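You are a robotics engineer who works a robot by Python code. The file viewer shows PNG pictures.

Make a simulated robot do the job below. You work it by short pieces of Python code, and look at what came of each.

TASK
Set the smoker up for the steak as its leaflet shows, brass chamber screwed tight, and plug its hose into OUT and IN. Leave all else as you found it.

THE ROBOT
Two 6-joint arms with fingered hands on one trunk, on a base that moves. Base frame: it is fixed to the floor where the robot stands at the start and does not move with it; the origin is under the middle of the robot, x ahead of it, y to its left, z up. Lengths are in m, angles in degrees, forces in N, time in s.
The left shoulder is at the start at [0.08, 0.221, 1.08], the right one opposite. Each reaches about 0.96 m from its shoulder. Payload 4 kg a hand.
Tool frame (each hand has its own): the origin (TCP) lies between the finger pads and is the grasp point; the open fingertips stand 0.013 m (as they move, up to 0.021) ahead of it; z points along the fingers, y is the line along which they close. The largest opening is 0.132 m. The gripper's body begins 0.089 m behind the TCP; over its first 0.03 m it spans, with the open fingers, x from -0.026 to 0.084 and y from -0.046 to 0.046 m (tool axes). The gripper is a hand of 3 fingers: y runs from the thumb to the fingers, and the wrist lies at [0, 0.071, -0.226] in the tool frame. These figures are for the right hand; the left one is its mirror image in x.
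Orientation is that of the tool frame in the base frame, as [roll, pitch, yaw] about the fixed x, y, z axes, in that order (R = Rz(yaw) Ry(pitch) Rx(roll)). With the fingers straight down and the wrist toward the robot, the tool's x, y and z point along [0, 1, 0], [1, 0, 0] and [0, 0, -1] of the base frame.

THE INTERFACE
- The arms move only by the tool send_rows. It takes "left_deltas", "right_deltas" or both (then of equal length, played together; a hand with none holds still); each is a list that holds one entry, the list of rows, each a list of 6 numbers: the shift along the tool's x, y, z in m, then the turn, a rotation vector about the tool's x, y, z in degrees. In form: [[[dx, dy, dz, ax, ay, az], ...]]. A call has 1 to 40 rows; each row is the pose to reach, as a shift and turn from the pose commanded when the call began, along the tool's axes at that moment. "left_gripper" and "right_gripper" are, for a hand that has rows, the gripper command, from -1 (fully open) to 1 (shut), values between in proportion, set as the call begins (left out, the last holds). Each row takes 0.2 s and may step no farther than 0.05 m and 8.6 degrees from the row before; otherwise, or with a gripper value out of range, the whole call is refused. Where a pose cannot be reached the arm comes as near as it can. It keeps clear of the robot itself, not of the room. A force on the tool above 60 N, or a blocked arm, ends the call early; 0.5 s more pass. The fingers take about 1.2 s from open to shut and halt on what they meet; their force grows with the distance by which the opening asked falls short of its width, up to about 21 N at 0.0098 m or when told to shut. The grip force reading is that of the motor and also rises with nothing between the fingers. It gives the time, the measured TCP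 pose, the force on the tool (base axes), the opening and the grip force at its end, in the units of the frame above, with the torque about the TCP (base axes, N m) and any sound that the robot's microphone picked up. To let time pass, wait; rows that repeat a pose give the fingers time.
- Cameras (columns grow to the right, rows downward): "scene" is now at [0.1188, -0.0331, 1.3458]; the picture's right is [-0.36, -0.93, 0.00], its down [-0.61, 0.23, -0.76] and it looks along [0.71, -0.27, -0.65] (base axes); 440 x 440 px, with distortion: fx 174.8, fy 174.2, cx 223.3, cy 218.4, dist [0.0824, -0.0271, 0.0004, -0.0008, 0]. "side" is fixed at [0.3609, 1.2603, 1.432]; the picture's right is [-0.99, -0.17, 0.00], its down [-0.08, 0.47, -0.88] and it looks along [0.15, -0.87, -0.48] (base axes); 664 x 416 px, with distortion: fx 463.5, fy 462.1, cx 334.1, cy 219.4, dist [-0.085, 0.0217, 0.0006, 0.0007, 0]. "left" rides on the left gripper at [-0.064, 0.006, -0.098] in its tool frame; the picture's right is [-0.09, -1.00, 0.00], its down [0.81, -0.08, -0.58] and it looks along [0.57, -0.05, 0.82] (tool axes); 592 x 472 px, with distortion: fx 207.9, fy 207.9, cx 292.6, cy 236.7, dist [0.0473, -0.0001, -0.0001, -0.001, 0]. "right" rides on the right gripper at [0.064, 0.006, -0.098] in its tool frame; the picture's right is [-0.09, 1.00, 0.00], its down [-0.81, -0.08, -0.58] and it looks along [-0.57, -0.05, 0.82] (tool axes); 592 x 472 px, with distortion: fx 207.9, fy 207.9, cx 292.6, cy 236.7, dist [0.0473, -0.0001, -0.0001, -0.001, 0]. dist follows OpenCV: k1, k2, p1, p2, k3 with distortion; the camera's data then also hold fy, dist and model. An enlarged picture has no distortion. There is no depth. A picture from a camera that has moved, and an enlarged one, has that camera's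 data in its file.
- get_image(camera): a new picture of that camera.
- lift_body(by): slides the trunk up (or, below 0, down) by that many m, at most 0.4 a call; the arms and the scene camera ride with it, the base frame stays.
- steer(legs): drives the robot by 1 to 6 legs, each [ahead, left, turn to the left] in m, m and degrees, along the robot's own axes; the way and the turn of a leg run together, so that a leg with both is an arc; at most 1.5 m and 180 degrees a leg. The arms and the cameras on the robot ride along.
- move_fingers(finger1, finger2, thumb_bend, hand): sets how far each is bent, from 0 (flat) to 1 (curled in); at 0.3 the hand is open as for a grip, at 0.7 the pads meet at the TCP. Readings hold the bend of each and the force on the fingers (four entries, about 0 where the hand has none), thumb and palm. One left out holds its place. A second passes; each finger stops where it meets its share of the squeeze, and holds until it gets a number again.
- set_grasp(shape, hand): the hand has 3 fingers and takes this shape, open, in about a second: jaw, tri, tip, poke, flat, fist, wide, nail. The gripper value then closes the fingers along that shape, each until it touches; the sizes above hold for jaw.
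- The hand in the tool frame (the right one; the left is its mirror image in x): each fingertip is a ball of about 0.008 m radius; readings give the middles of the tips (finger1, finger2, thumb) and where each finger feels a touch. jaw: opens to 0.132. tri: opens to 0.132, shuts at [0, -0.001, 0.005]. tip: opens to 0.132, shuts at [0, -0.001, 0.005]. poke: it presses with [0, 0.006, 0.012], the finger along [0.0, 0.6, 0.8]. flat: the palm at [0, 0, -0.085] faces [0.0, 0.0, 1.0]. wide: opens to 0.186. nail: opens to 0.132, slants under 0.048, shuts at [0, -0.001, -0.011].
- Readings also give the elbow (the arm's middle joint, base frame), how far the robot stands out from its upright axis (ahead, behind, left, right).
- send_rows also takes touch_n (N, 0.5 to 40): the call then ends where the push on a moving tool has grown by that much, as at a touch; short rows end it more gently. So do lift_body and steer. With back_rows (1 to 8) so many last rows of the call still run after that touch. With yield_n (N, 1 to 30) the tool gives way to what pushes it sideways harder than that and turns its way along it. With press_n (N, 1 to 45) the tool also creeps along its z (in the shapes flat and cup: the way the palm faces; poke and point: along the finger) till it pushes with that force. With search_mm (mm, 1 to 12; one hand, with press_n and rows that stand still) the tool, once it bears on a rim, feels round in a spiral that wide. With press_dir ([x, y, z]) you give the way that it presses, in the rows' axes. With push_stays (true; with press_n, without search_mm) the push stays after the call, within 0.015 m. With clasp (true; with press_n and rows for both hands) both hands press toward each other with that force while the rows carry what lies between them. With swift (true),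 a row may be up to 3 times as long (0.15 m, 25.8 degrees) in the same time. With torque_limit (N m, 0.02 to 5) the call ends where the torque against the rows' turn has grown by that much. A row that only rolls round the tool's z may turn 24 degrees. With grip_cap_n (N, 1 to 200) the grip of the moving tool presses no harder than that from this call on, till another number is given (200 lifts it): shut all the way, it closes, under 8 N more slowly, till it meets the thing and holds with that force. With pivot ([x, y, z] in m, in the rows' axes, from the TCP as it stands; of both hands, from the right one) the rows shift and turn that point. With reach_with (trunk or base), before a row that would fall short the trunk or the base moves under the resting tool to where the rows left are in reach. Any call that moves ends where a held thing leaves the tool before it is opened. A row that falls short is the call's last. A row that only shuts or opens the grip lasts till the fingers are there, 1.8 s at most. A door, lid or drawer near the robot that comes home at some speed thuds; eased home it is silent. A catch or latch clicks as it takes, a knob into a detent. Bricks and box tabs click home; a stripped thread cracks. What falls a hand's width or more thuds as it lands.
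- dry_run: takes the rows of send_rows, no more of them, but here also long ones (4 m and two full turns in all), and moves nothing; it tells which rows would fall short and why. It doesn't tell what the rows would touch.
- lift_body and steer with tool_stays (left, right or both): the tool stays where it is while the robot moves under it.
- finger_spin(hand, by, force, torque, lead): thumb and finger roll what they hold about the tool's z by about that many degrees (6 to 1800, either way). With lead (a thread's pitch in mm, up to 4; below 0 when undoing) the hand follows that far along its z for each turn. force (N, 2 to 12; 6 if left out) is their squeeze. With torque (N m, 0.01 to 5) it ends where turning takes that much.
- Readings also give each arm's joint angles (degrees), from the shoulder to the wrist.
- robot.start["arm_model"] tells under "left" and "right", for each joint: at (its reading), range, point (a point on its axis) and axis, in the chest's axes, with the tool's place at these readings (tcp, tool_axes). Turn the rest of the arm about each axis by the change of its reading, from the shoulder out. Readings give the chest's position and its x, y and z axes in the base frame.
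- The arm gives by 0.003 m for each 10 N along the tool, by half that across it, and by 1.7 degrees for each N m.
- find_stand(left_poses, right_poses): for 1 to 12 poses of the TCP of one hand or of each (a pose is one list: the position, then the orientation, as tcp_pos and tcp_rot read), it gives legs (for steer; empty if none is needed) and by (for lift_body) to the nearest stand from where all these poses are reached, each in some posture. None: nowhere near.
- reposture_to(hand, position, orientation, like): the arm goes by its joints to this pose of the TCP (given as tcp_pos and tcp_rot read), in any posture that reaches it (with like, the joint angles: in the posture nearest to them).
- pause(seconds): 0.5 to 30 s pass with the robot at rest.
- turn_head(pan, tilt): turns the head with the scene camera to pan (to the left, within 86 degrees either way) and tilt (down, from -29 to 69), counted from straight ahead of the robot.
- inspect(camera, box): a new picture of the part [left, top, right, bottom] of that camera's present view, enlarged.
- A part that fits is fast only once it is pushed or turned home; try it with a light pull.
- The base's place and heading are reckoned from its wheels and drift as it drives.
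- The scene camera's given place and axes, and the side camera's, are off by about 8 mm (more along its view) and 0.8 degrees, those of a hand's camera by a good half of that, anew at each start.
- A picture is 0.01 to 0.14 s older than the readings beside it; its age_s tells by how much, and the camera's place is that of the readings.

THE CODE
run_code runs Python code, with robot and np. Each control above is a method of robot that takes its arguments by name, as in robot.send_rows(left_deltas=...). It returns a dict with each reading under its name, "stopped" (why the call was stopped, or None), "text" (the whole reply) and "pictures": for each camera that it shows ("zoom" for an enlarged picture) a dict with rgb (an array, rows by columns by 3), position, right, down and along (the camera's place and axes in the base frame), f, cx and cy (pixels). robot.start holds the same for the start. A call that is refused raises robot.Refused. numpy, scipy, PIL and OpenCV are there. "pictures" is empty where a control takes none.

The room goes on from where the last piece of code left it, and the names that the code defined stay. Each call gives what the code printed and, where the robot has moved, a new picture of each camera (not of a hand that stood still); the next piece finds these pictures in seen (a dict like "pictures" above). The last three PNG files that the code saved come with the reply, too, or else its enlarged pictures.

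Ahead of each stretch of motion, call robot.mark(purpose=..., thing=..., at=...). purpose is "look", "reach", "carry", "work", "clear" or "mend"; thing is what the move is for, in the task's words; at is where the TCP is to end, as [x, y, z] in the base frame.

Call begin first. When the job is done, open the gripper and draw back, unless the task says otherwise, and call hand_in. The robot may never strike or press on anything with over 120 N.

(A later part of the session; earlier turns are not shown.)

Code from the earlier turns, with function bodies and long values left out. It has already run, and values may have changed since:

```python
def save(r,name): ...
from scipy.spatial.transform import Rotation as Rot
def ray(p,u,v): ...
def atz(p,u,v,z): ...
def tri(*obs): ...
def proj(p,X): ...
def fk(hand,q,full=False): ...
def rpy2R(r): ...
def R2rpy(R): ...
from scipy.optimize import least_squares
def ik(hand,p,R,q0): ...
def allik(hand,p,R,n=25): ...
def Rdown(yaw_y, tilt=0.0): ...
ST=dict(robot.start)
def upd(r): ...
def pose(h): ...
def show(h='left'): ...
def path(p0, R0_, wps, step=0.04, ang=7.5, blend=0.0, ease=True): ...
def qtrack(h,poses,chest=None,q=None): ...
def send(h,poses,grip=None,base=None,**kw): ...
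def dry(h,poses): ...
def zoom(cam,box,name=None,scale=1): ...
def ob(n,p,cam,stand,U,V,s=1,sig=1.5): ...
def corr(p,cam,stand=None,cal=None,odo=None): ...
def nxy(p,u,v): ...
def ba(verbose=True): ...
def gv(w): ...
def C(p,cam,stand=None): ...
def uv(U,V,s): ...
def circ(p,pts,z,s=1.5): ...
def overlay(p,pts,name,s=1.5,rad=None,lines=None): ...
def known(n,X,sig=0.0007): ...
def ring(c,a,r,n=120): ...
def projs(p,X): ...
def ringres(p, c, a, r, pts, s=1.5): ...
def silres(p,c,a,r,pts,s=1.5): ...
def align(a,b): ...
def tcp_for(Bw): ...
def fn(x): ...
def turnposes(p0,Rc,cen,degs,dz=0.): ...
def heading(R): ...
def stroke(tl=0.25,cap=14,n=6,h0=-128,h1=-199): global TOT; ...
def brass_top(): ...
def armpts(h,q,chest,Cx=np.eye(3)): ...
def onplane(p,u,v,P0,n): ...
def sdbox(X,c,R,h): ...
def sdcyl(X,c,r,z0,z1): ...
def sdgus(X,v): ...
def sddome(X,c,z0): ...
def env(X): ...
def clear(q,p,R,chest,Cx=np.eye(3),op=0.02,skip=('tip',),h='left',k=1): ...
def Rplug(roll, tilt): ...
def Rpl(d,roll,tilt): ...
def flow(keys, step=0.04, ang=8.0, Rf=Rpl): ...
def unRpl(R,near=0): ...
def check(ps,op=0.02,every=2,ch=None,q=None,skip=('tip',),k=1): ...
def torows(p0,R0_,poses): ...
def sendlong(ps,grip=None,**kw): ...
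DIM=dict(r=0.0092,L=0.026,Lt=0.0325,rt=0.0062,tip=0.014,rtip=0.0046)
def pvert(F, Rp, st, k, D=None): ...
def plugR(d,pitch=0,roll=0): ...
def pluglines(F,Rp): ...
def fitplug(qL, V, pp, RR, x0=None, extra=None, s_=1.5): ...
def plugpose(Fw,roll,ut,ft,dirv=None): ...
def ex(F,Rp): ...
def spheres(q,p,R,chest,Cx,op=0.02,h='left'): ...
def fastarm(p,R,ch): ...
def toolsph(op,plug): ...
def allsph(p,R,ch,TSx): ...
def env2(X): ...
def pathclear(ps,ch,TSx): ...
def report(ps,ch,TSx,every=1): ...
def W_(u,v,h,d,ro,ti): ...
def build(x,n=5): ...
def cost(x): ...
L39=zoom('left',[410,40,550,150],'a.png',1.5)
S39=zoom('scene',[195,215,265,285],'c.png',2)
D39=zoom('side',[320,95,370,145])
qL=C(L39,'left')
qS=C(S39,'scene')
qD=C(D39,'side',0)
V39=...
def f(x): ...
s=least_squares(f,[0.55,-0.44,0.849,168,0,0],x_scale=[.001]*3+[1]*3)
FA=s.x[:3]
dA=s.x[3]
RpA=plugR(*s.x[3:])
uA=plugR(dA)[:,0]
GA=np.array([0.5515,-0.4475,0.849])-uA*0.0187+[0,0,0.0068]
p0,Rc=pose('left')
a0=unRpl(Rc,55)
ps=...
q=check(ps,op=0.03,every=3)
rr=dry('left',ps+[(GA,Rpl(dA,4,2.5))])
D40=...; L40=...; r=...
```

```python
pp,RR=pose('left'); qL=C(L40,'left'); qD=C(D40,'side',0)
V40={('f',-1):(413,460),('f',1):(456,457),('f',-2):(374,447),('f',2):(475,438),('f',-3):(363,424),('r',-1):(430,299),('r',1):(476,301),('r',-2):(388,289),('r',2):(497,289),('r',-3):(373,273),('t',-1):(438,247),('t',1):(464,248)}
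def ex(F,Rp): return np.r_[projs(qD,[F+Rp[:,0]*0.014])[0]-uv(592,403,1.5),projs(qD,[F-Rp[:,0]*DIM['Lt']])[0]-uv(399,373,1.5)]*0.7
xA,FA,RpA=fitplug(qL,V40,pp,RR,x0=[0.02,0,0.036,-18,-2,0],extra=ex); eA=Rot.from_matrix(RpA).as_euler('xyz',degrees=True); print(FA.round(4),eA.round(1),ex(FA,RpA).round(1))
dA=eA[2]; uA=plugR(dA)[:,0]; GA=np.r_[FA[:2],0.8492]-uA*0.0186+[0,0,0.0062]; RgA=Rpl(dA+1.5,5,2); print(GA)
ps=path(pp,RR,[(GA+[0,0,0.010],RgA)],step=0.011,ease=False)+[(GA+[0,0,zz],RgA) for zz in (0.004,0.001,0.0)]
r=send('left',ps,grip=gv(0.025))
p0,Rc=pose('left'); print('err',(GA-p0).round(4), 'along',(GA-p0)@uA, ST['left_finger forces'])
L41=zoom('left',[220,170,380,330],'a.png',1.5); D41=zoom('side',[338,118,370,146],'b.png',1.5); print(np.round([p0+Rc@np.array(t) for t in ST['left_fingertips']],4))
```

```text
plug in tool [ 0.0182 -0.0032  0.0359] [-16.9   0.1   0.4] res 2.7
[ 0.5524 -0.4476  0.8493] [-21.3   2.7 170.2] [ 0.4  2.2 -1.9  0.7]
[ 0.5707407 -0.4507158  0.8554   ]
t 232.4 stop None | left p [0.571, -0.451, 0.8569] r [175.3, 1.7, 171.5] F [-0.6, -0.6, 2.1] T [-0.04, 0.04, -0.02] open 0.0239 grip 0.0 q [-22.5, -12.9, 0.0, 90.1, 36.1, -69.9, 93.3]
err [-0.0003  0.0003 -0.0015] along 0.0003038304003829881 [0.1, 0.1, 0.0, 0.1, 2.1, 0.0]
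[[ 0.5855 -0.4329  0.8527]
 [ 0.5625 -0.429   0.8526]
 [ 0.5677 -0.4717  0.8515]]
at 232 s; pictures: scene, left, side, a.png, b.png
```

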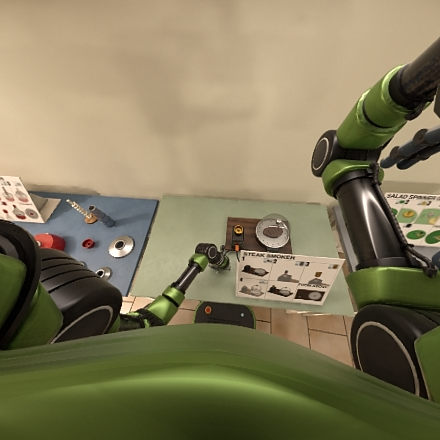

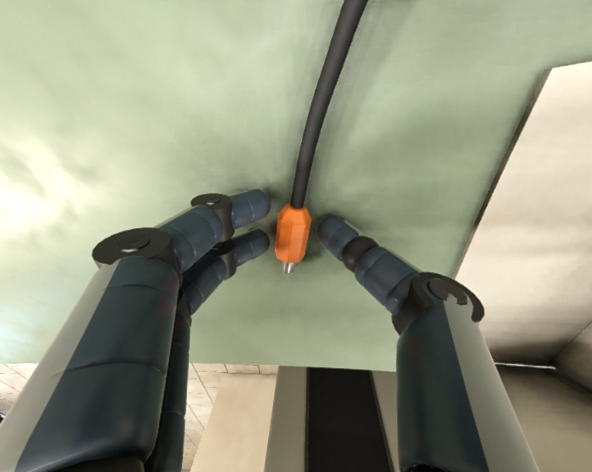

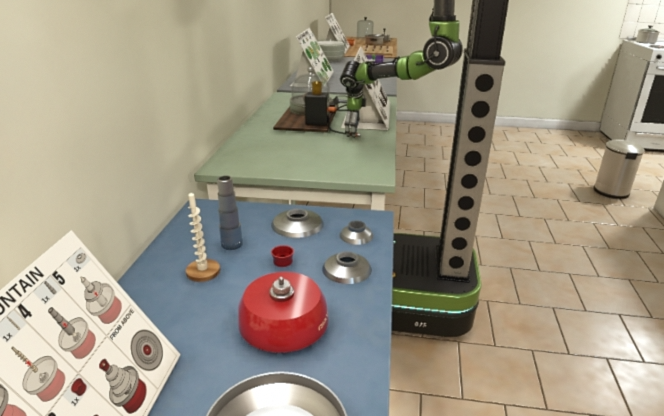

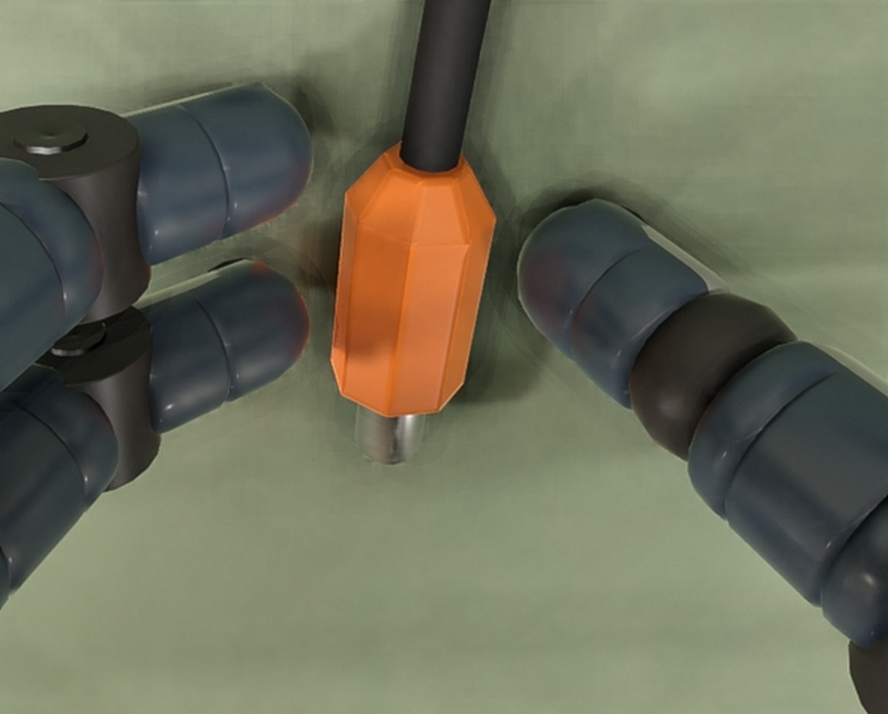

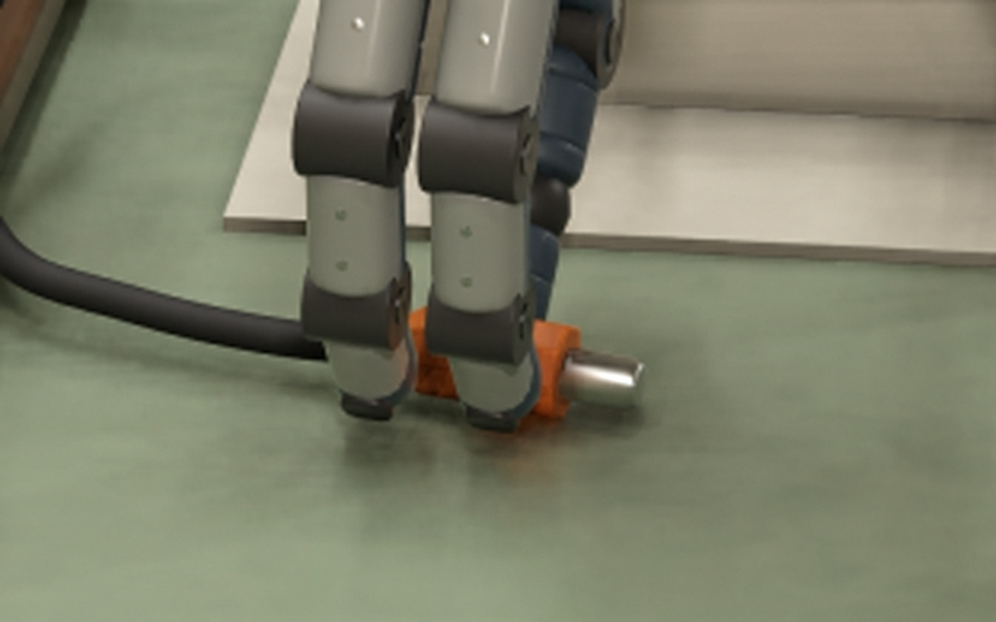

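```python
print({k:(v if k not in ('text','pictures') else '...') for k,v in ST.items()} if isinstance(ST,dict) else ST)
p=robot.get_image(camera='left')
from PIL import Image
Image.fromarray(p['pictures']['left']['rgb']).save('l_now.png')
zoom('left',[220,170,380,330],'lz.png')
```

```text
{'stopped': None, 'text': '...', 't': 232.4, 'left_tcp_pos': [0.571, -0.451, 0.8569], 'left_tcp_rot': [175.3, 1.7, 171.5], 'left_wrist_force': [-0.6, -0.6, 2.1], 'left_ft_torque': [-0.04, 0.04, -0.02], 'left_opening': 0.0239, 'left_finger_force': 0.0, 'left_shape': 'tip', 'left_bend': [0.62, 0.63, 0.63], 'left_finger forces': [0.1, 0.1, 0.0, 0.1, 2.1, 0.0], 'left_fingertips': [[-0.0115, 0.0196, 0.0062], [0.0118, 0.0201, 0.0056], [0.0004, -0.0213, 0.0037]], 'left_joint angles': [-22.5, -12.9, 0.0, 90.1, 36.1, -69.9, 93.3], 'left_elbow': [0.2731, -0.2718, 1.2002], 'right_tcp_pos': [0.4921, -0.7309, 1.631], 'right_tcp_rot': [-179.9, 0.0, 89.7], 'right_wrist_force': [0.1, 0.6, -0.4], 'right_ft_torque': [0.0, 0.0, -0.01], 'right_opening': 0.1318, 'right_finger_force': 0.1, 'right_shape': 'jaw', 'right_bend': [0.3, 0.3, 0.3], 'right_finger forces': [0.1, 0.0, 0.1, 0.0, 0.0, 0.0], 'right_fingertips': [[0.0116, 0.0734, 0.0048], [-0.0121, 0.0742, 0.005], [0.0001, -0.0755, 0.0032]], 'right_joint angles': [-0.7, 78.4, 0.0, 129.4, -0.5, 112.2, 0.3], 'right_elbow': [0.6866, -0.731, 1.5381], 'trunk travel left (down, up)': [-0.827, 0.013], 'robot x, y, heading': [0.2299, -0.5102, -0.6], 'stands out': [0.527, 0.29, 0.314, 0.294], 'chest position': [0.2347, -0.5104, 1.5743], 'chest axes': [[1.0, -0.0074, -0.0018], [0.0074, 1.0, 0.0001], [0.0018, -0.0002, 1.0]], 'head pan, tilt': [8.0, 60.0], 'pictures': '...', 'arm_model': {'left': {'at': [33.16, -23.21, 0.0, 125.67, -27.87, -108.31, -33.52], 'range':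 [[-107.0, 107.0], [-66.0, 124.0], [0.0, 0.0], [2.0, 147.0], [-164.0, 164.0], [-115.0, 115.0], [-172.0, 172.0]], 'point': [[0.0779, 0.2207, 0.1039], [0.0781, 0.2207, 0.0003], [0.0411, 0.1965, -0.1032], [-0.0158, 0.159, -0.3595], [0.0805, 0.222, -0.3727], [0.2706, 0.3462, -0.3222], [0.2463, 0.3674, -0.3844]], 'axis': [[-0.0018, -0.0001, 1.0], [0.5469, -0.8372, 0.0009], [0.0, 0.0, 0.0], [0.5469, -0.8372, 0.0009], [-0.8171, -0.534, -0.2172], [0.5687, -0.6849, -0.4555], [0.3464, -0.3029, 0.8878]], 'slides': [False, False, False, False, False, False, False], 'tcp': [0.28, 0.4281, -0.5438], 'tool_axes': [[-0.0621, 0.937, 0.3439], [0.9397, -0.0612, 0.3365], [0.3363, 0.344, -0.8767]]}, 'right': {'at': [-0.68, 78.29, 0.0, 129.35, -0.47, 112.41, 0.34], 'range': [[-107.0, 107.0], [-66.0, 124.0], [0.0, 0.0], [2.0, 147.0], [-164.0, 164.0], [-115.0, 115.0], [-172.0, 172.0]], 'point': [[0.0779, -0.2209, 0.1039], [0.0781, -0.2209, 0.0003], [0.1883, -0.2196, -0.0224], [0.453, -0.2165, -0.0381], [0.4357, -0.2167, 0.0765], [0.3274, -0.218, 0.2823], [0.2826, -0.218, 0.2286]], 'axis': [[0.0018, 0.0001, -1.0], [0.0118, -0.9999, -0.0001], [0.0, 0.0, 0.0], [0.0118, -0.9999, -0.0001], [-0.4654, -0.0055, 0.8851], [0.0046, -1.0, -0.0039], [-0.6408, 0.0, -0.7677]], 'slides': [False, False, False, False, False, False, False], 'tcp': [0.2573, -0.218, 0.0565], 'tool_axes': [[0.0, 1.0, 0.0001], [1.0, 0.0, 0.0026], [0.0026, 0.0001, -1.0]]}}, "left joints allow a turn about the tool's z of": [100.0, -50.0], 'left_mean force': [-0.04, 0.06, 0.37], 'left_touch': [None, None, [0.006, -0.0224, 0.015]], 'right_mean force': [0.02, -0.06, 0.16], 'stopped in row 7 (left hand)': "the force on the tool changed by as much as was asked; the commanded pose now lies on the row's line, as far along as the tool got", 'stopped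 in row 9 (left hand)': "the force on the tool changed by as much as was asked; the commanded pose now lies on the row's line, as far along as the tool got", 'stopped in row 8 (left hand)': "the force on the tool changed by as much as was asked; the commanded pose now lies on the row's line, as far along as the tool got", 'left hand out of reach, approached as far as the arm can': 'row 9 (row 9: joint 6 at its end (1 is at the shoulder); short by 0.0 m and 1.0 degrees)', 'fingers rolled': 290.0, 'strokes': 9, 'stopped in row 6 (left hand)': "the force on the tool changed by as much as was asked; the commanded pose now lies on the row's line, as far along as the tool got", 'heard': 'thud', 'stopped in row 17 (left hand)': 'the held thing left the tool; the commanded pose is now the measured one'}
at 232 s; pictures: l_now.png, lz.png
```

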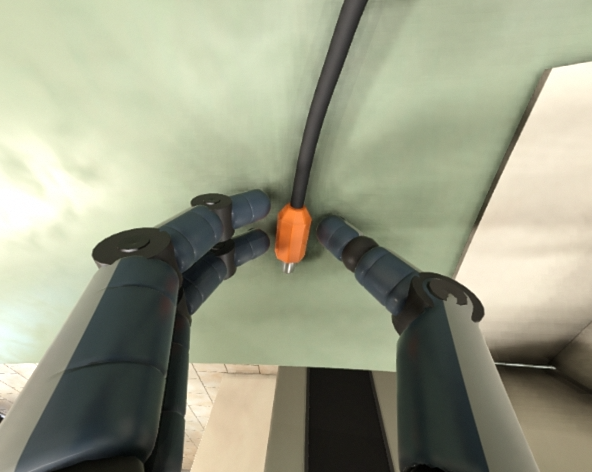

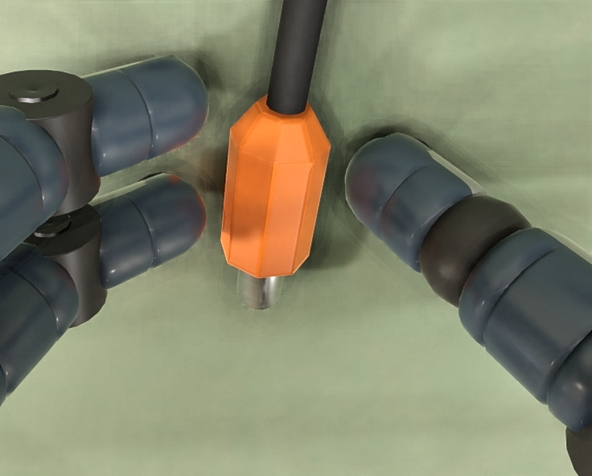

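```python
p=robot.get_image(camera='scene'); im=Image.fromarray(p['pictures']['scene']['rgb']); im.resize((880,880),Image.LANCZOS).save('sc.png')
p=robot.get_image(camera='side'); Image.fromarray(p['pictures']['side']['rgb']).save('sd.png')
zoom('side',[290,50,420,140],'sz.png')
```

```text
at 232 s; pictures: sc.png, sd.png, sz.png
```

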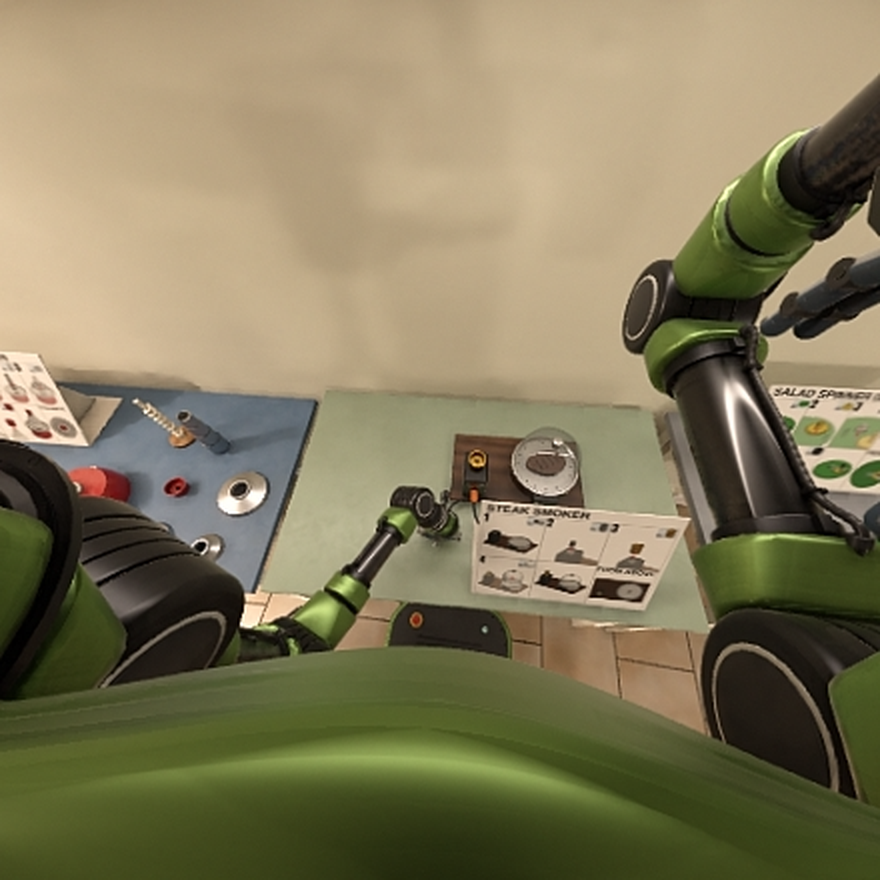

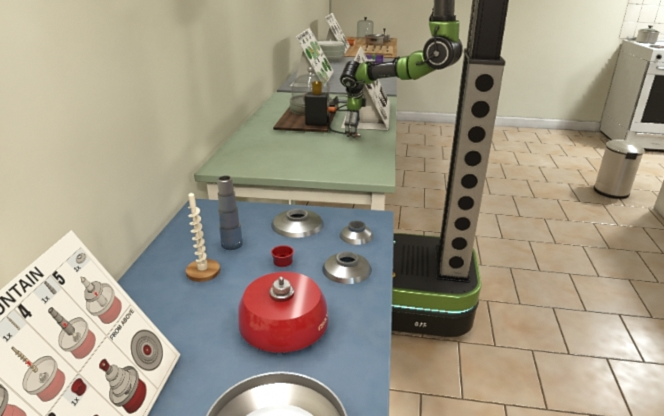

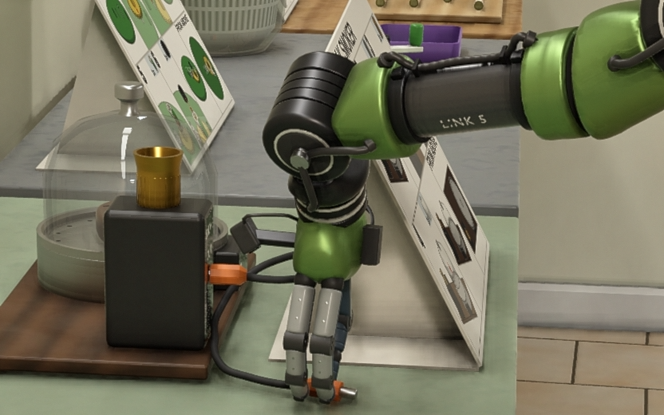

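```python
robot.mark(purpose='mend',thing='hose plug for IN',at=[0.571,-0.451,0.856])
r=upd(robot.send_rows(left_deltas=[[[0,0,0,1.5,0,0],[0,0,0,1.5,0,0]]],pivot=[0,-0.0224,0.015],press_n=3)); show()
print(ST['left_finger forces'],ST['left_fingertips'],ST['left_touch'])
r=upd(robot.send_rows(left_deltas=[[[0,0,0,0,0,0]]*3],left_gripper=1.0,grip_cap_n=20,press_n=3)); show()
print(r['text'])
pp,RR=pose('left')
for t_,c_ in zip(ST['left_fingertips'],ST['left_touch']):
    print((pp+RR@np.array(t_)).round(4), None if c_ is None else (np.array(c_)-t_).round(4))
zoom('left',[220,170,380,330],'lz.png')
zoom('side',[335,115,375,143],'sz.png')
```

```text
t 233.5 stop None | left p [0.5712, -0.4519, 0.8545] r [176.6, 1.9, 171.5] F [-0.5, 0.1, 0.8] T [0.0, -0.03, -0.01] open 0.0277 grip 0.1 q [-21.3, -13.2, 0.0, 89.9, 37.8, -69.9, 91.3]
[0.0, 0.0, 0.0, 0.1, 1.0, 0.0] [[-0.012, 0.0208, 0.0052], [0.0118, 0.0201, 0.0056], [0.0002, -0.0221, 0.0036]] [None, None, [0.005, -0.023, 0.0143]]
t 234.9 stop None | left p [0.571, -0.452, 0.8542] r [176.5, 1.9, 171.4] F [-0.1, -0.6, 0.0] T [0.01, 0.0, 0.0] open 0.0137 grip 13.8 q [-21.4, -13.2, 0.0, 89.8, 37.7, -69.8, 91.4]
t: 234.9
left_tcp_pos: [0.571, -0.452, 0.8542]
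left_tcp_rot: [176.5, 1.9, 171.4]
left_wrist_force: [-0.1, -0.6, 0.0]
left_mean force: [-0.29, -0.14, 1.21]
left_ft_torque: [0.01, 0.0, 0.0]
left_opening: 0.0137
left_finger_force: 13.8
left_shape: tip
left_bend: [0.68, 0.67, 0.65]
left_finger forces: [5.8, 6.4, 0.0, 0.0, 13.1, 0.0]
left_fingertips: [[-0.012, 0.012, 0.0047], [0.0125, 0.0145, 0.005], [0.0003, -0.0148, 0.0028]]
left_touch: [[-0.0083, 0.0076, 0.0061], [0.0109, 0.0072, 0.0056], [0.0002, -0.0094, 0.0028]]
left_joint angles: [-21.4, -13.2, 0.0, 89.8, 37.7, -69.8, 91.4]
left_elbow: [0.2691, -0.2713, 1.2013]
right_tcp_pos: [0.4926, -0.7309, 1.6309]
right_tcp_rot: [-179.9, 0.0, 89.7]
right_wrist_force: [0.5, 0.0, -0.7]
right_mean force: [0.33, -0.01, -0.01]
right_ft_torque: [0.02, -0.01, 0.0]
right_opening: 0.1318
right_finger_force: 0.1
right_shape: jaw
right_bend: [0.3, 0.3, 0.3]
right_finger forces: [0.1, 0.0, 0.0, 0.0, 0.0, 0.0]
right_fingertips: [[0.0116, 0.0734, 0.0048], [-0.0121, 0.0742, 0.005], [0.0001, -0.0755, 0.0032]]
right_joint angles: [-0.7, 78.4, 0.0, 129.4, -0.5, 112.2, 0.3]
right_elbow: [0.6866, -0.731, 1.5381]
left joints allow a turn about the tool's z of: [100.0, -50.0]
trunk travel left (down, up): [-0.827, 0.013]
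robot x, y, heading: [0.2299, -0.5102, -0.6]
stands out: [0.527, 0.29, 0.313, 0.294]
chest position: [0.2351, -0.5104, 1.5742]
chest axes: [[1.0, -0.0074, -0.0021], [0.0074, 1.0, 0.0002], [0.0021, -0.0002, 1.0]]
head pan, tilt: [8.0, 60.0]
[ 0.5848 -0.4417  0.8506] [ 0.0037 -0.0044  0.0014]
[ 0.561  -0.4355  0.8497] [-0.0016 -0.0073  0.0006]
[ 0.5686 -0.4664  0.8505] [-0.0001  0.0054  0.    ]
at 235 s; pictures: scene, left, side, lz.png, sz.png
```

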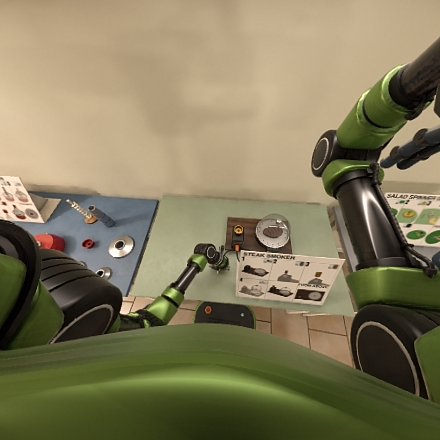

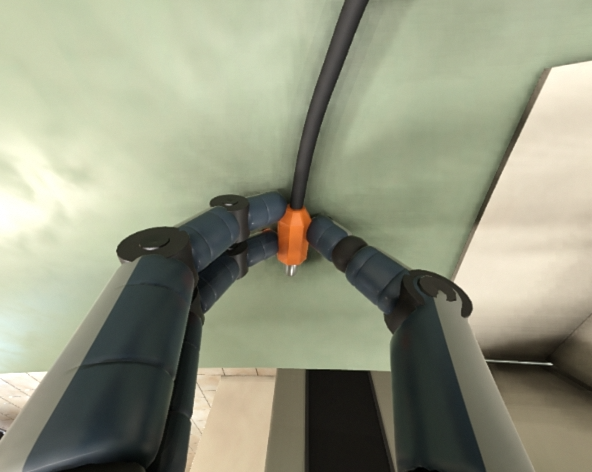

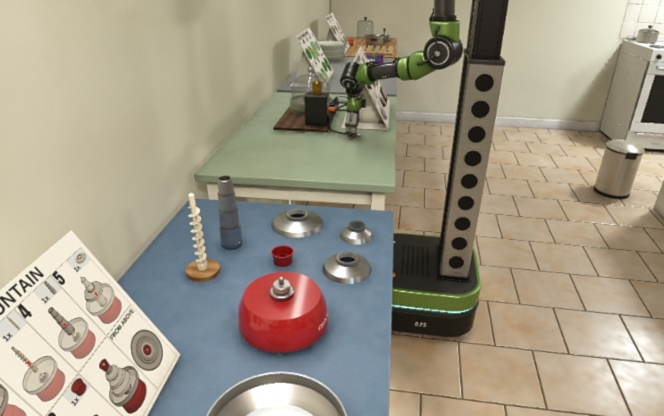

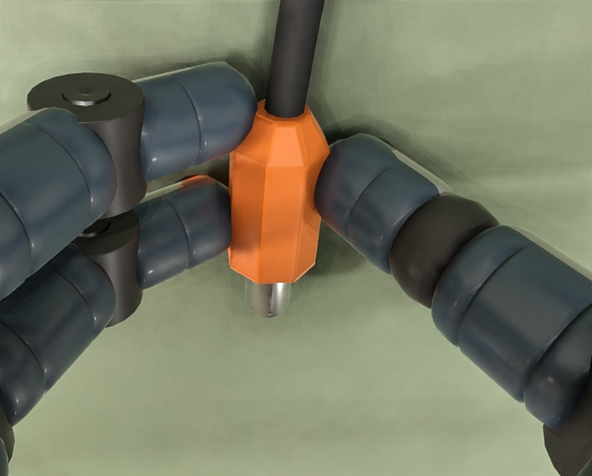

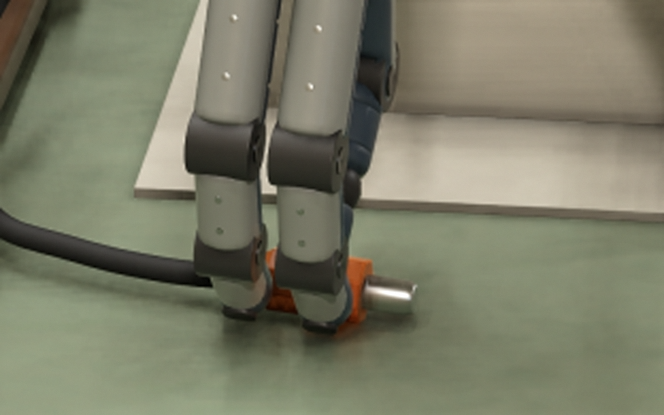

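```python
pp,RR=pose('left'); a0=unRpl(RR,171); print(a0)
sW=W_(-0.035,0.30,0.125,5,40,6); print(np.round(sW,3))
K1=[[pp[0],pp[1],pp[2]+0.03,*a0],[0.578,-0.41,0.925,150,9,2],[0.60,-0.372,0.965,105,22,3],[0.62,-0.368,0.99,65,32,4],[0.634,-0.39,1.0,30,38,5],[0.636,-0.42,1.002,5,40,6]]
ps=flow(K1,step=0.03,ang=7.5); print(len(ps))
check(ps,op=0.015,every=2,k=2)
```

```text
[171.51618895   3.49808167   1.90355216]
[ 0.636 -0.437  1.002  5.    40.     6.   ]
25
0 [ 0.572 -0.444  0.892] [-21 -14  97  36 -78  92] 0.0 [(0.044, 'table', 'finger'), (0.045, 'smoker', 'cam')]
2 [ 0.576 -0.416  0.919] [-17 -14 102  32 -91  81] 0.0 [(0.064, 'smoker', 'cam'), (0.069, 'table', 'finger')]
4 [ 0.582 -0.398  0.936] [ -17  -14  105   27 -100   69] 0.0 [(0.08, 'smoker', 'cam'), (0.084, 'table', 'finger')]
6 [ 0.589 -0.384  0.949] [ -16  -15  108   21 -106   56] 0.0 [(0.084, 'leaf', 'cam'), (0.095, 'table', 'finger')]
8 [ 0.596 -0.375  0.959] [ -16  -16  111   15 -109   41] 0.0 [(0.083, 'leaf', 'cam'), (0.103, 'table', 'finger')]
10 [ 0.603 -0.371  0.969] [ -15  -17  113   10 -110   25] 0.0 [(0.087, 'leaf', 'cam'), (0.112, 'table', 'finger')]
12 [ 0.61  -0.369  0.979] [ -13  -18  115    5 -109    8] 0.0 [(0.1, 'leaf', 'cam'), (0.119, 'table', 'finger')]
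14 [ 0.617 -0.368  0.987] [ -10  -19  117    2 -108  -10] 0.0 [(0.119, 'leaf', 'cam'), (0.12, 'smoker', 'finger')]
16 [ 0.624 -0.37   0.993] [  -6  -18  117    0 -106  -28] 0.0 [(0.118, 'smoker', 'finger'), (0.13, 'table', 'finger')]
18 [ 0.63  -0.378  0.997] [  -4  -16  115    0 -105  -45] 0.0 [(0.111, 'smoker', 'finger'), (0.131, 'brass', 'finger')]
20 [ 0.634 -0.39   1.   ] [  -3  -13  113    0 -104  -60] 0.0 [(0.103, 'smoker', 'finger'), (0.12, 'brass', 'finger')]
22 [ 0.636 -0.406  1.002] [  -4   -9  109    1 -104  -73] 0.0 [(0.089, 'smoker', 'finger'), (0.104, 'brass', 'finger')]
24 [ 0.636 -0.42   1.002] [  -6   -6  106    1 -104  -82] 0.0 [(0.075, 'smoker', 'finger'), (0.091, 'brass', 'finger')]
worst (0.044, 'table', 'finger')
at 235 s; pictures: none, as the robot has not moved
```

```python
pp,RR=pose('left')
robot.mark(purpose='carry',thing='hose plug to IN',at=[0.6635,-0.7356,0.883])
ps=[(pp+[0,0,h_],RR) for h_ in (0.005,0.013,0.021,0.03)]
r=send('left',ps)
print(ST['left_finger forces'],ST['left_fingertips'],ST['left_touch'],r.get('heard'))
zL=zoom('left',[250,200,340,300],'lz.png',1.5)
```

```text
t 236.2 stop None | left p [0.5708, -0.452, 0.8848] r [176.5, 1.9, 171.4] F [0.4, -0.8, 0.0] T [0.03, 0.0, 0.01] open 0.0137 grip 13.9 q [-21.6, -14.6, 0.0, 96.5, 36.6, -73.9, 94.9]
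[5.6, 6.5, 0.0, 0.0, 12.9, 0.0] [[-0.012, 0.012, 0.0047], [0.0125, 0.0145, 0.005], [0.0003, -0.0148, 0.0028]] [[-0.0088, 0.008, 0.0061], [0.0101, 0.0077, 0.0062], [0.0002, -0.0095, 0.0025]] None
at 236 s; pictures: scene, left, side, lz.png
```

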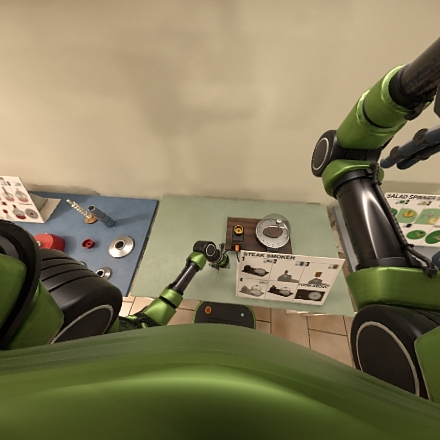

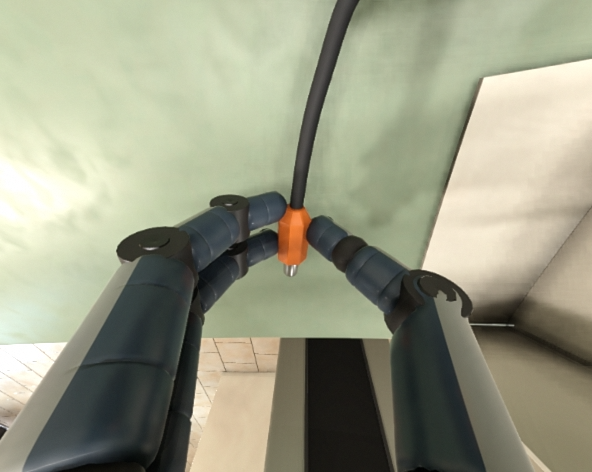

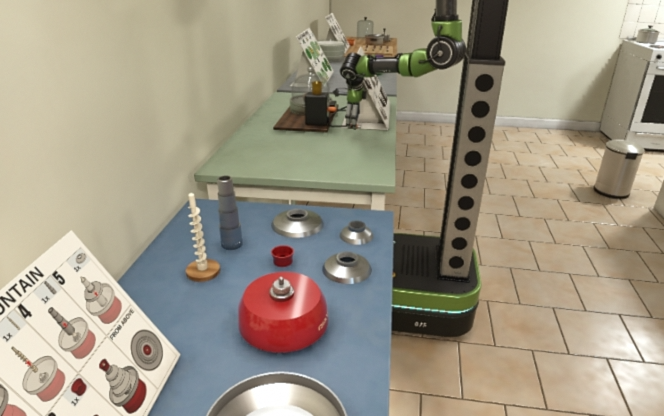

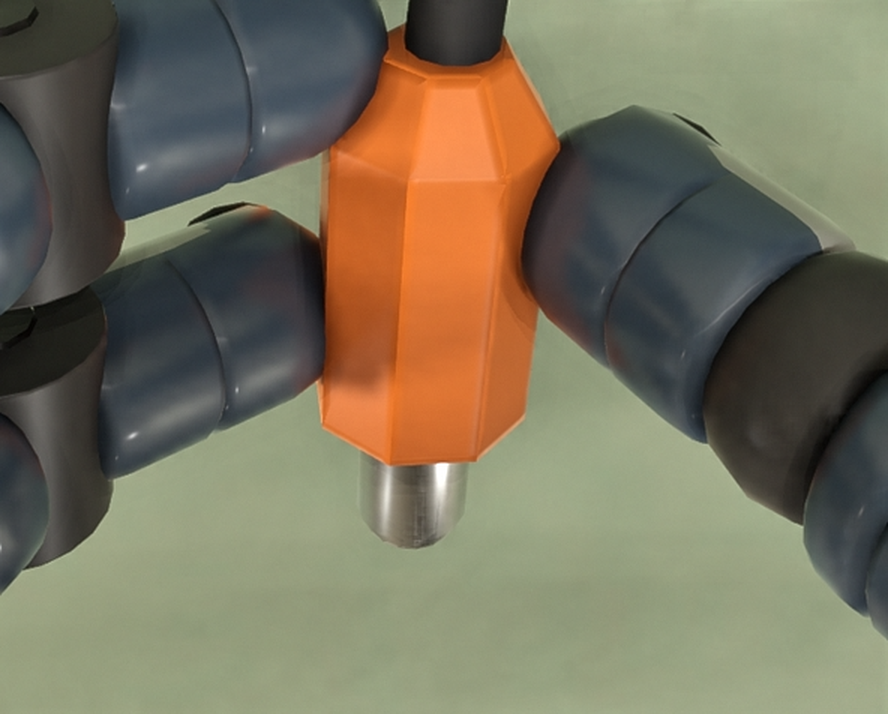

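```python
pp,RR=pose('left'); qL=C(zL,'left')
V={('f',-2):(321,424),('f',-1):(389,464),('f',1):(476,460),('f',2):(526,417),('r',-2):(329,153),('r',-1):(410,181),('r',1):(503,180),('r',2):(560,143),('t',-2):(386,60),('t',-1):(430,78),('t',1):(480,77),('t',2):(513,52)}
xA,FA,RpA=fitplug(qL,V,pp,RR)
ftA=RR.T@(FA-pp); utA=RR.T@RpA[:,0]; print(ftA,utA)
a0=unRpl(RR,171)
K1=[[*pp,*a0],[0.578,-0.41,0.925,150,9,2],[0.60,-0.375,0.965,105,22,3],[0.612,-0.371,0.98,82,28,3.5]]
ps=flow(K1,step=0.022,ang=6.5); print(len(ps))
r=send('left',ps)
print(ST['left_finger forces'],ST['left_fingertips'],ST['left_touch'],r.get('heard'))
zL=zoom('left',[250,200,340,300],'lz.png',1.5)
zoom('side',[310,80,380,135],'sz.png')
zoom('scene',[205,225,265,285],'cz.png',1.5)
```

```text
plug in tool [0.0196 0.0003 0.0043] [-8.7  0.5  1.9] res 3.6
[0.0195966  0.00033351 0.00428953] [ 0.99939377 -0.03374488  0.00856637]
16
t 240.0 stop None | left p [0.6115, -0.3703, 0.9817] r [152.2, 3.0, 80.6] F [-0.1, -0.4, 0.6] T [-0.01, 0.03, 0.04] open 0.0132 grip 13.9 q [-12.8, -18.4, 0.0, 115.9, 4.0, -109.4, 4.4]
[5.8, 6.8, 0.0, 0.0, 12.6, 0.1] [[-0.012, 0.012, 0.0047], [0.0123, 0.0115, 0.0039], [0.0003, -0.0148, 0.0028]] [[-0.0085, 0.0065, 0.0051], [0.0113, 0.0071, 0.0058], [0.0006, -0.0094, 0.0039]] None
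at 241 s; pictures: scene, left, side, lz.png, sz.png, cz.png
```

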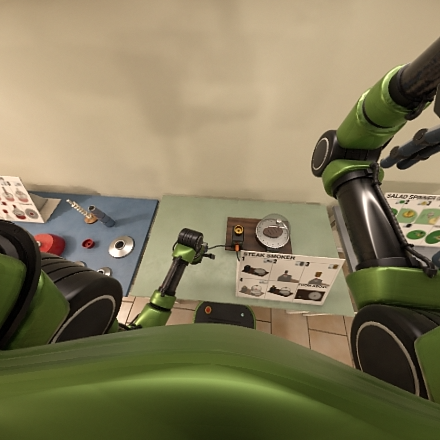

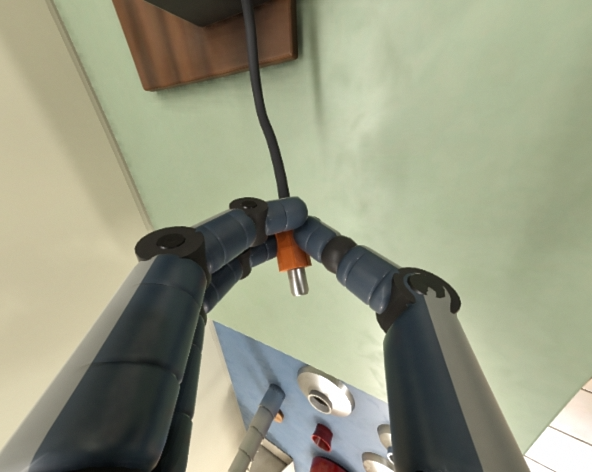

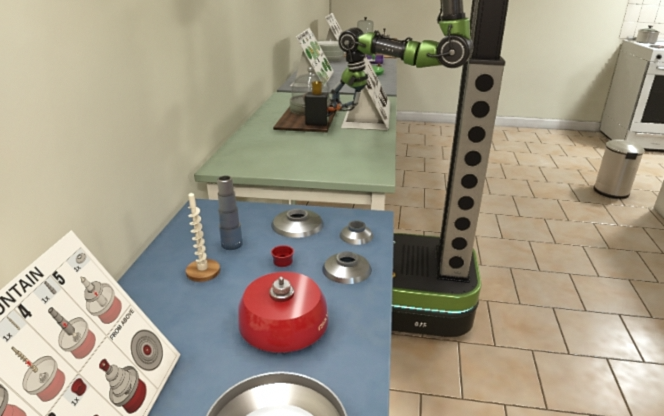

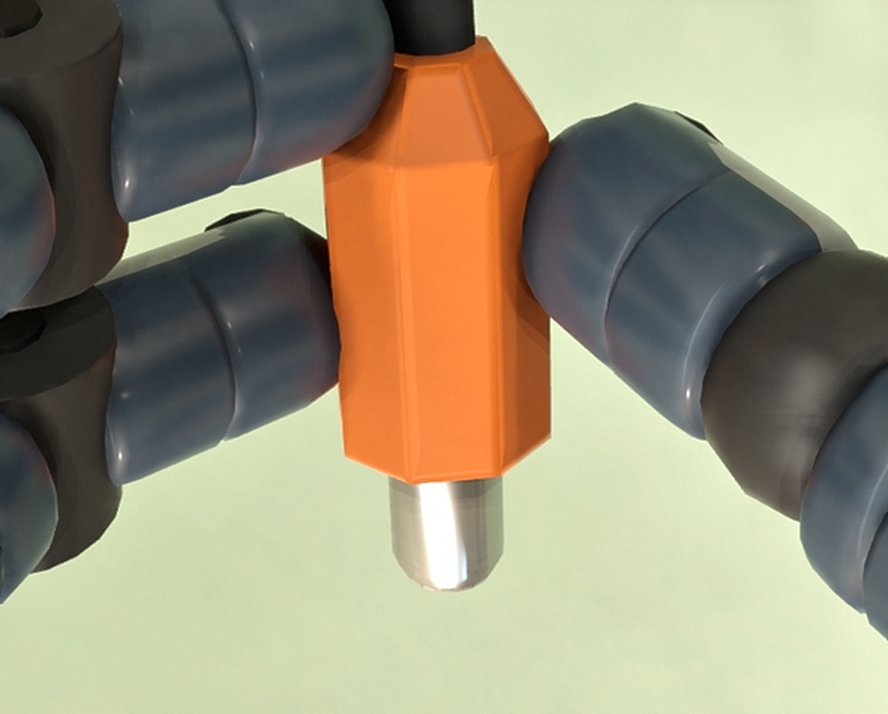

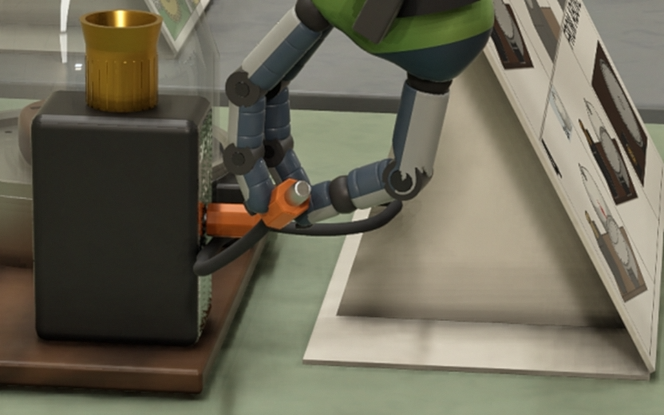

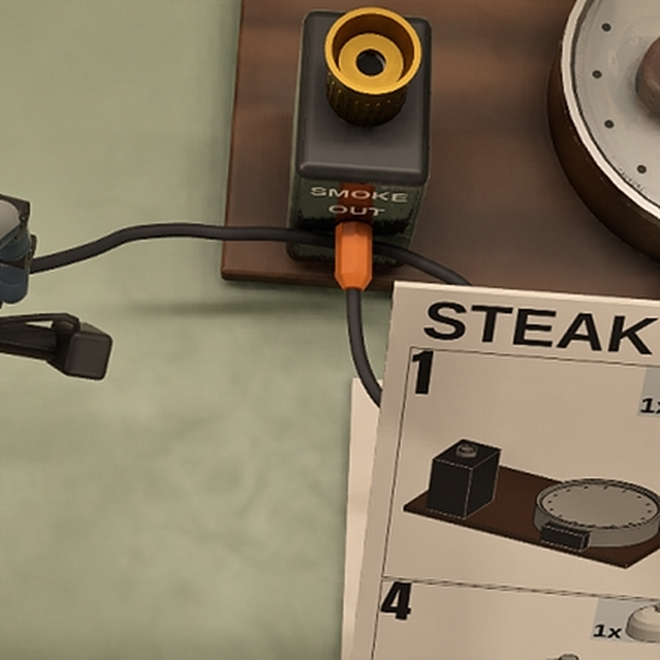

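```python
r=robot.get_image(camera='left'); print(r['text']); Image.fromarray(r['pictures']['left']['rgb']).save('l_now.png')
zL=zoom('left',[240,190,350,310],'lz.png',1.5)
zS=zoom('side',[325,90,360,116],'sz.png')
```

```text
taken
at 245 s; pictures: l_now.png, lz.png, sz.png
```

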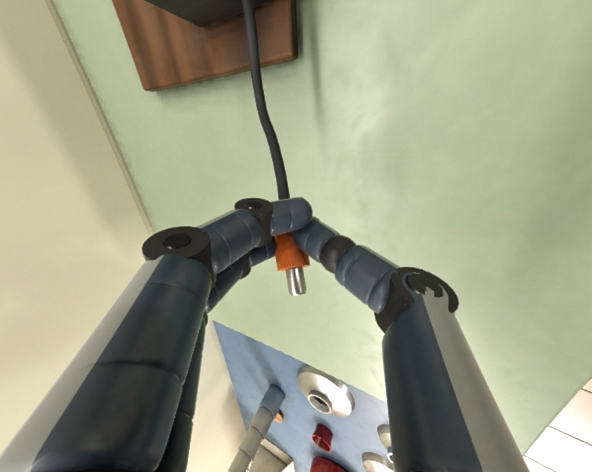

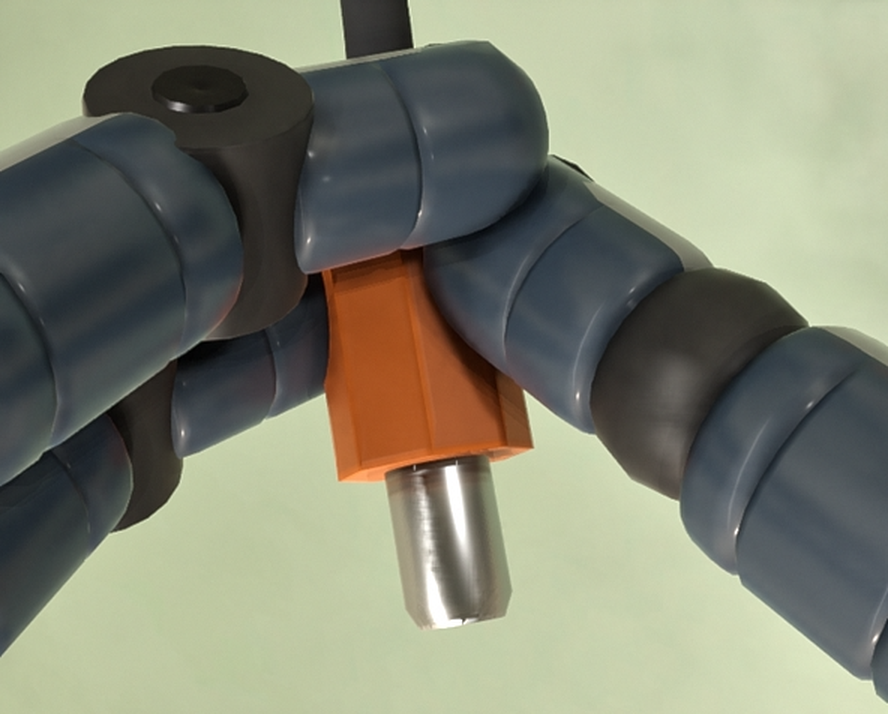

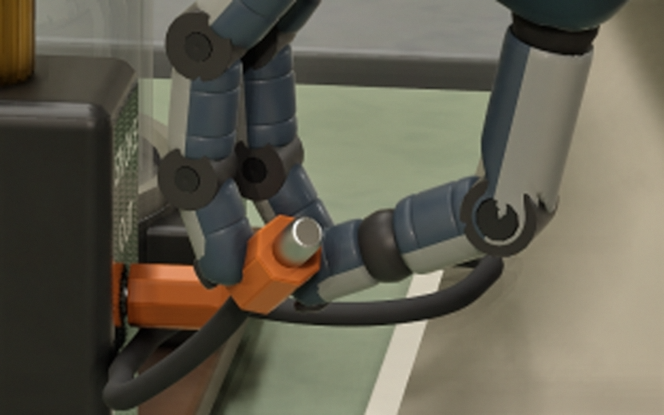

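```python
ch=np.array(ST['chest position'])
for P in ([0.547,-0.245],[0.52,-0.27],[0.58,-0.24],[0.50,-0.30],[0.62,-0.24]):
    print(P,[(d,round(fastarm(np.array([*P,0.855]),Rpl(d,3,1),ch)[5]),round(fastarm(np.array([*P,0.855]),Rpl(d,3,1),ch)[6],2)) for d in (60,80,100,120,140,160)])
pp,RR=pose('left'); a0=unRpl(RR,81)
K2=[[*pp,*a0],[0.60,-0.345,0.925,88,22,8],[0.575,-0.30,0.888,98,14,13],[0.555,-0.275,0.882,105,12,15]]
ps=flow(K2,step=0.018,ang=5); print(len(ps)); check(ps,op=0.015,every=2,k=2)
```

```text
[0.547, -0.245] [(60, 108, np.float64(0.57)), (80, 112, np.float64(0.57)), (100, 114, np.float64(0.57)), (120, 113, np.float64(0.57)), (140, 108, np.float64(0.57)), (160, 101, np.float64(0.56))]
[0.52, -0.27] [(60, 109, np.float64(0.55)), (80, 113, np.float64(0.56)), (100, 113, np.float64(0.56)), (120, 111, np.float64(0.55)), (140, 106, np.float64(0.55)), (160, 99, np.float64(0.54))]
[0.58, -0.24] [(60, 108, np.float64(0.58)), (80, 113, np.float64(0.59)), (100, 114, np.float64(0.59)), (120, 113, np.float64(0.59)), (140, 108, np.float64(0.58)), (160, 101, np.float64(0.58))]
[0.5, -0.3] [(60, 110, np.float64(0.55)), (80, 113, np.float64(0.55)), (100, 112, np.float64(0.55)), (120, 109, np.float64(0.54)), (140, 103, np.float64(0.54)), (160, 95, np.float64(0.53))]
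[0.62, -0.24] [(60, 108, np.float64(0.61)), (80, 112, np.float64(0.61)), (100, 114, np.float64(0.61)), (120, 112, np.float64(0.61)), (140, 107, np.float64(0.6)), (160, 100, np.float64(0.6))]
10
0 [ 0.611 -0.368  0.973] [ -12  -18  114    4 -109    4] 0.0 [(0.104, 'leaf', 'cam'), (0.113, 'table', 'finger')]
2 [ 0.605 -0.355  0.941] [  -8  -17  108    6 -107    1] 0.0 [(0.082, 'table', 'finger'), (0.119, 'leaf', 'cam')]
4 [ 0.595 -0.335  0.913] [  -1  -16  103    8 -107   -2] 0.0 [(0.057, 'table', 'finger'), (0.142, 'leaf', 'cam')]
6 [ 0.581 -0.309  0.892] [   6  -15   98   10 -108   -5] 0.0 [(0.039, 'table', 'finger'), (0.171, 'smoker', 'cam')]
8 [ 0.561 -0.282  0.883] [  15  -16   97   11 -109   -8] 0.0 [(0.03, 'table', 'finger'), (0.201, 'smoker', 'cam')]
9 [ 0.555 -0.275  0.882] [  18  -17   97   11 -109   -8] 0.0 [(0.03, 'table', 'finger'), (0.209, 'smoker', 'cam')]
worst (0.03, 'table', 'finger')
at 245 s; pictures: none, as the robot has not moved
```

```python
robot.mark(purpose='mend',thing='hose plug (tipped in the fingers)',at=[0.555,-0.275,0.882])
r=send('left',ps)
print(ST['left_finger forces'],ST['left_fingertips'],ST['left_touch'],r.get('heard'))
zL=zoom('left',[220,150,380,330],'lz.png',1.2)
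zS=zoom('side',[315,90,385,155],'sz.png',1.4)
zC=zoom('scene',[180,225,260,295],'cz.png',1.8)
```

```text
t 247.9 stop None | left p [0.5555, -0.274, 0.8803] r [167.5, 14.8, 102.0] F [-0.2, -1.0, -0.8] T [-0.02, -0.01, 0.02] open 0.0062 grip 20.3 q [18.2, -16.8, 0.0, 97.0, 10.9, -109.0, -8.5]
[0.1, 13.6, 0.0, 0.0, 15.9, 0.0] [[-0.0121, 0.0002, 0.0007], [0.0118, 0.012, 0.0058], [-0.0006, -0.0082, 0.002]] [None, [0.0101, 0.0104, 0.0055], [0.001, -0.0043, 0.0023]] None
at 248 s; pictures: scene, left, side, lz.png, sz.png, cz.png
```

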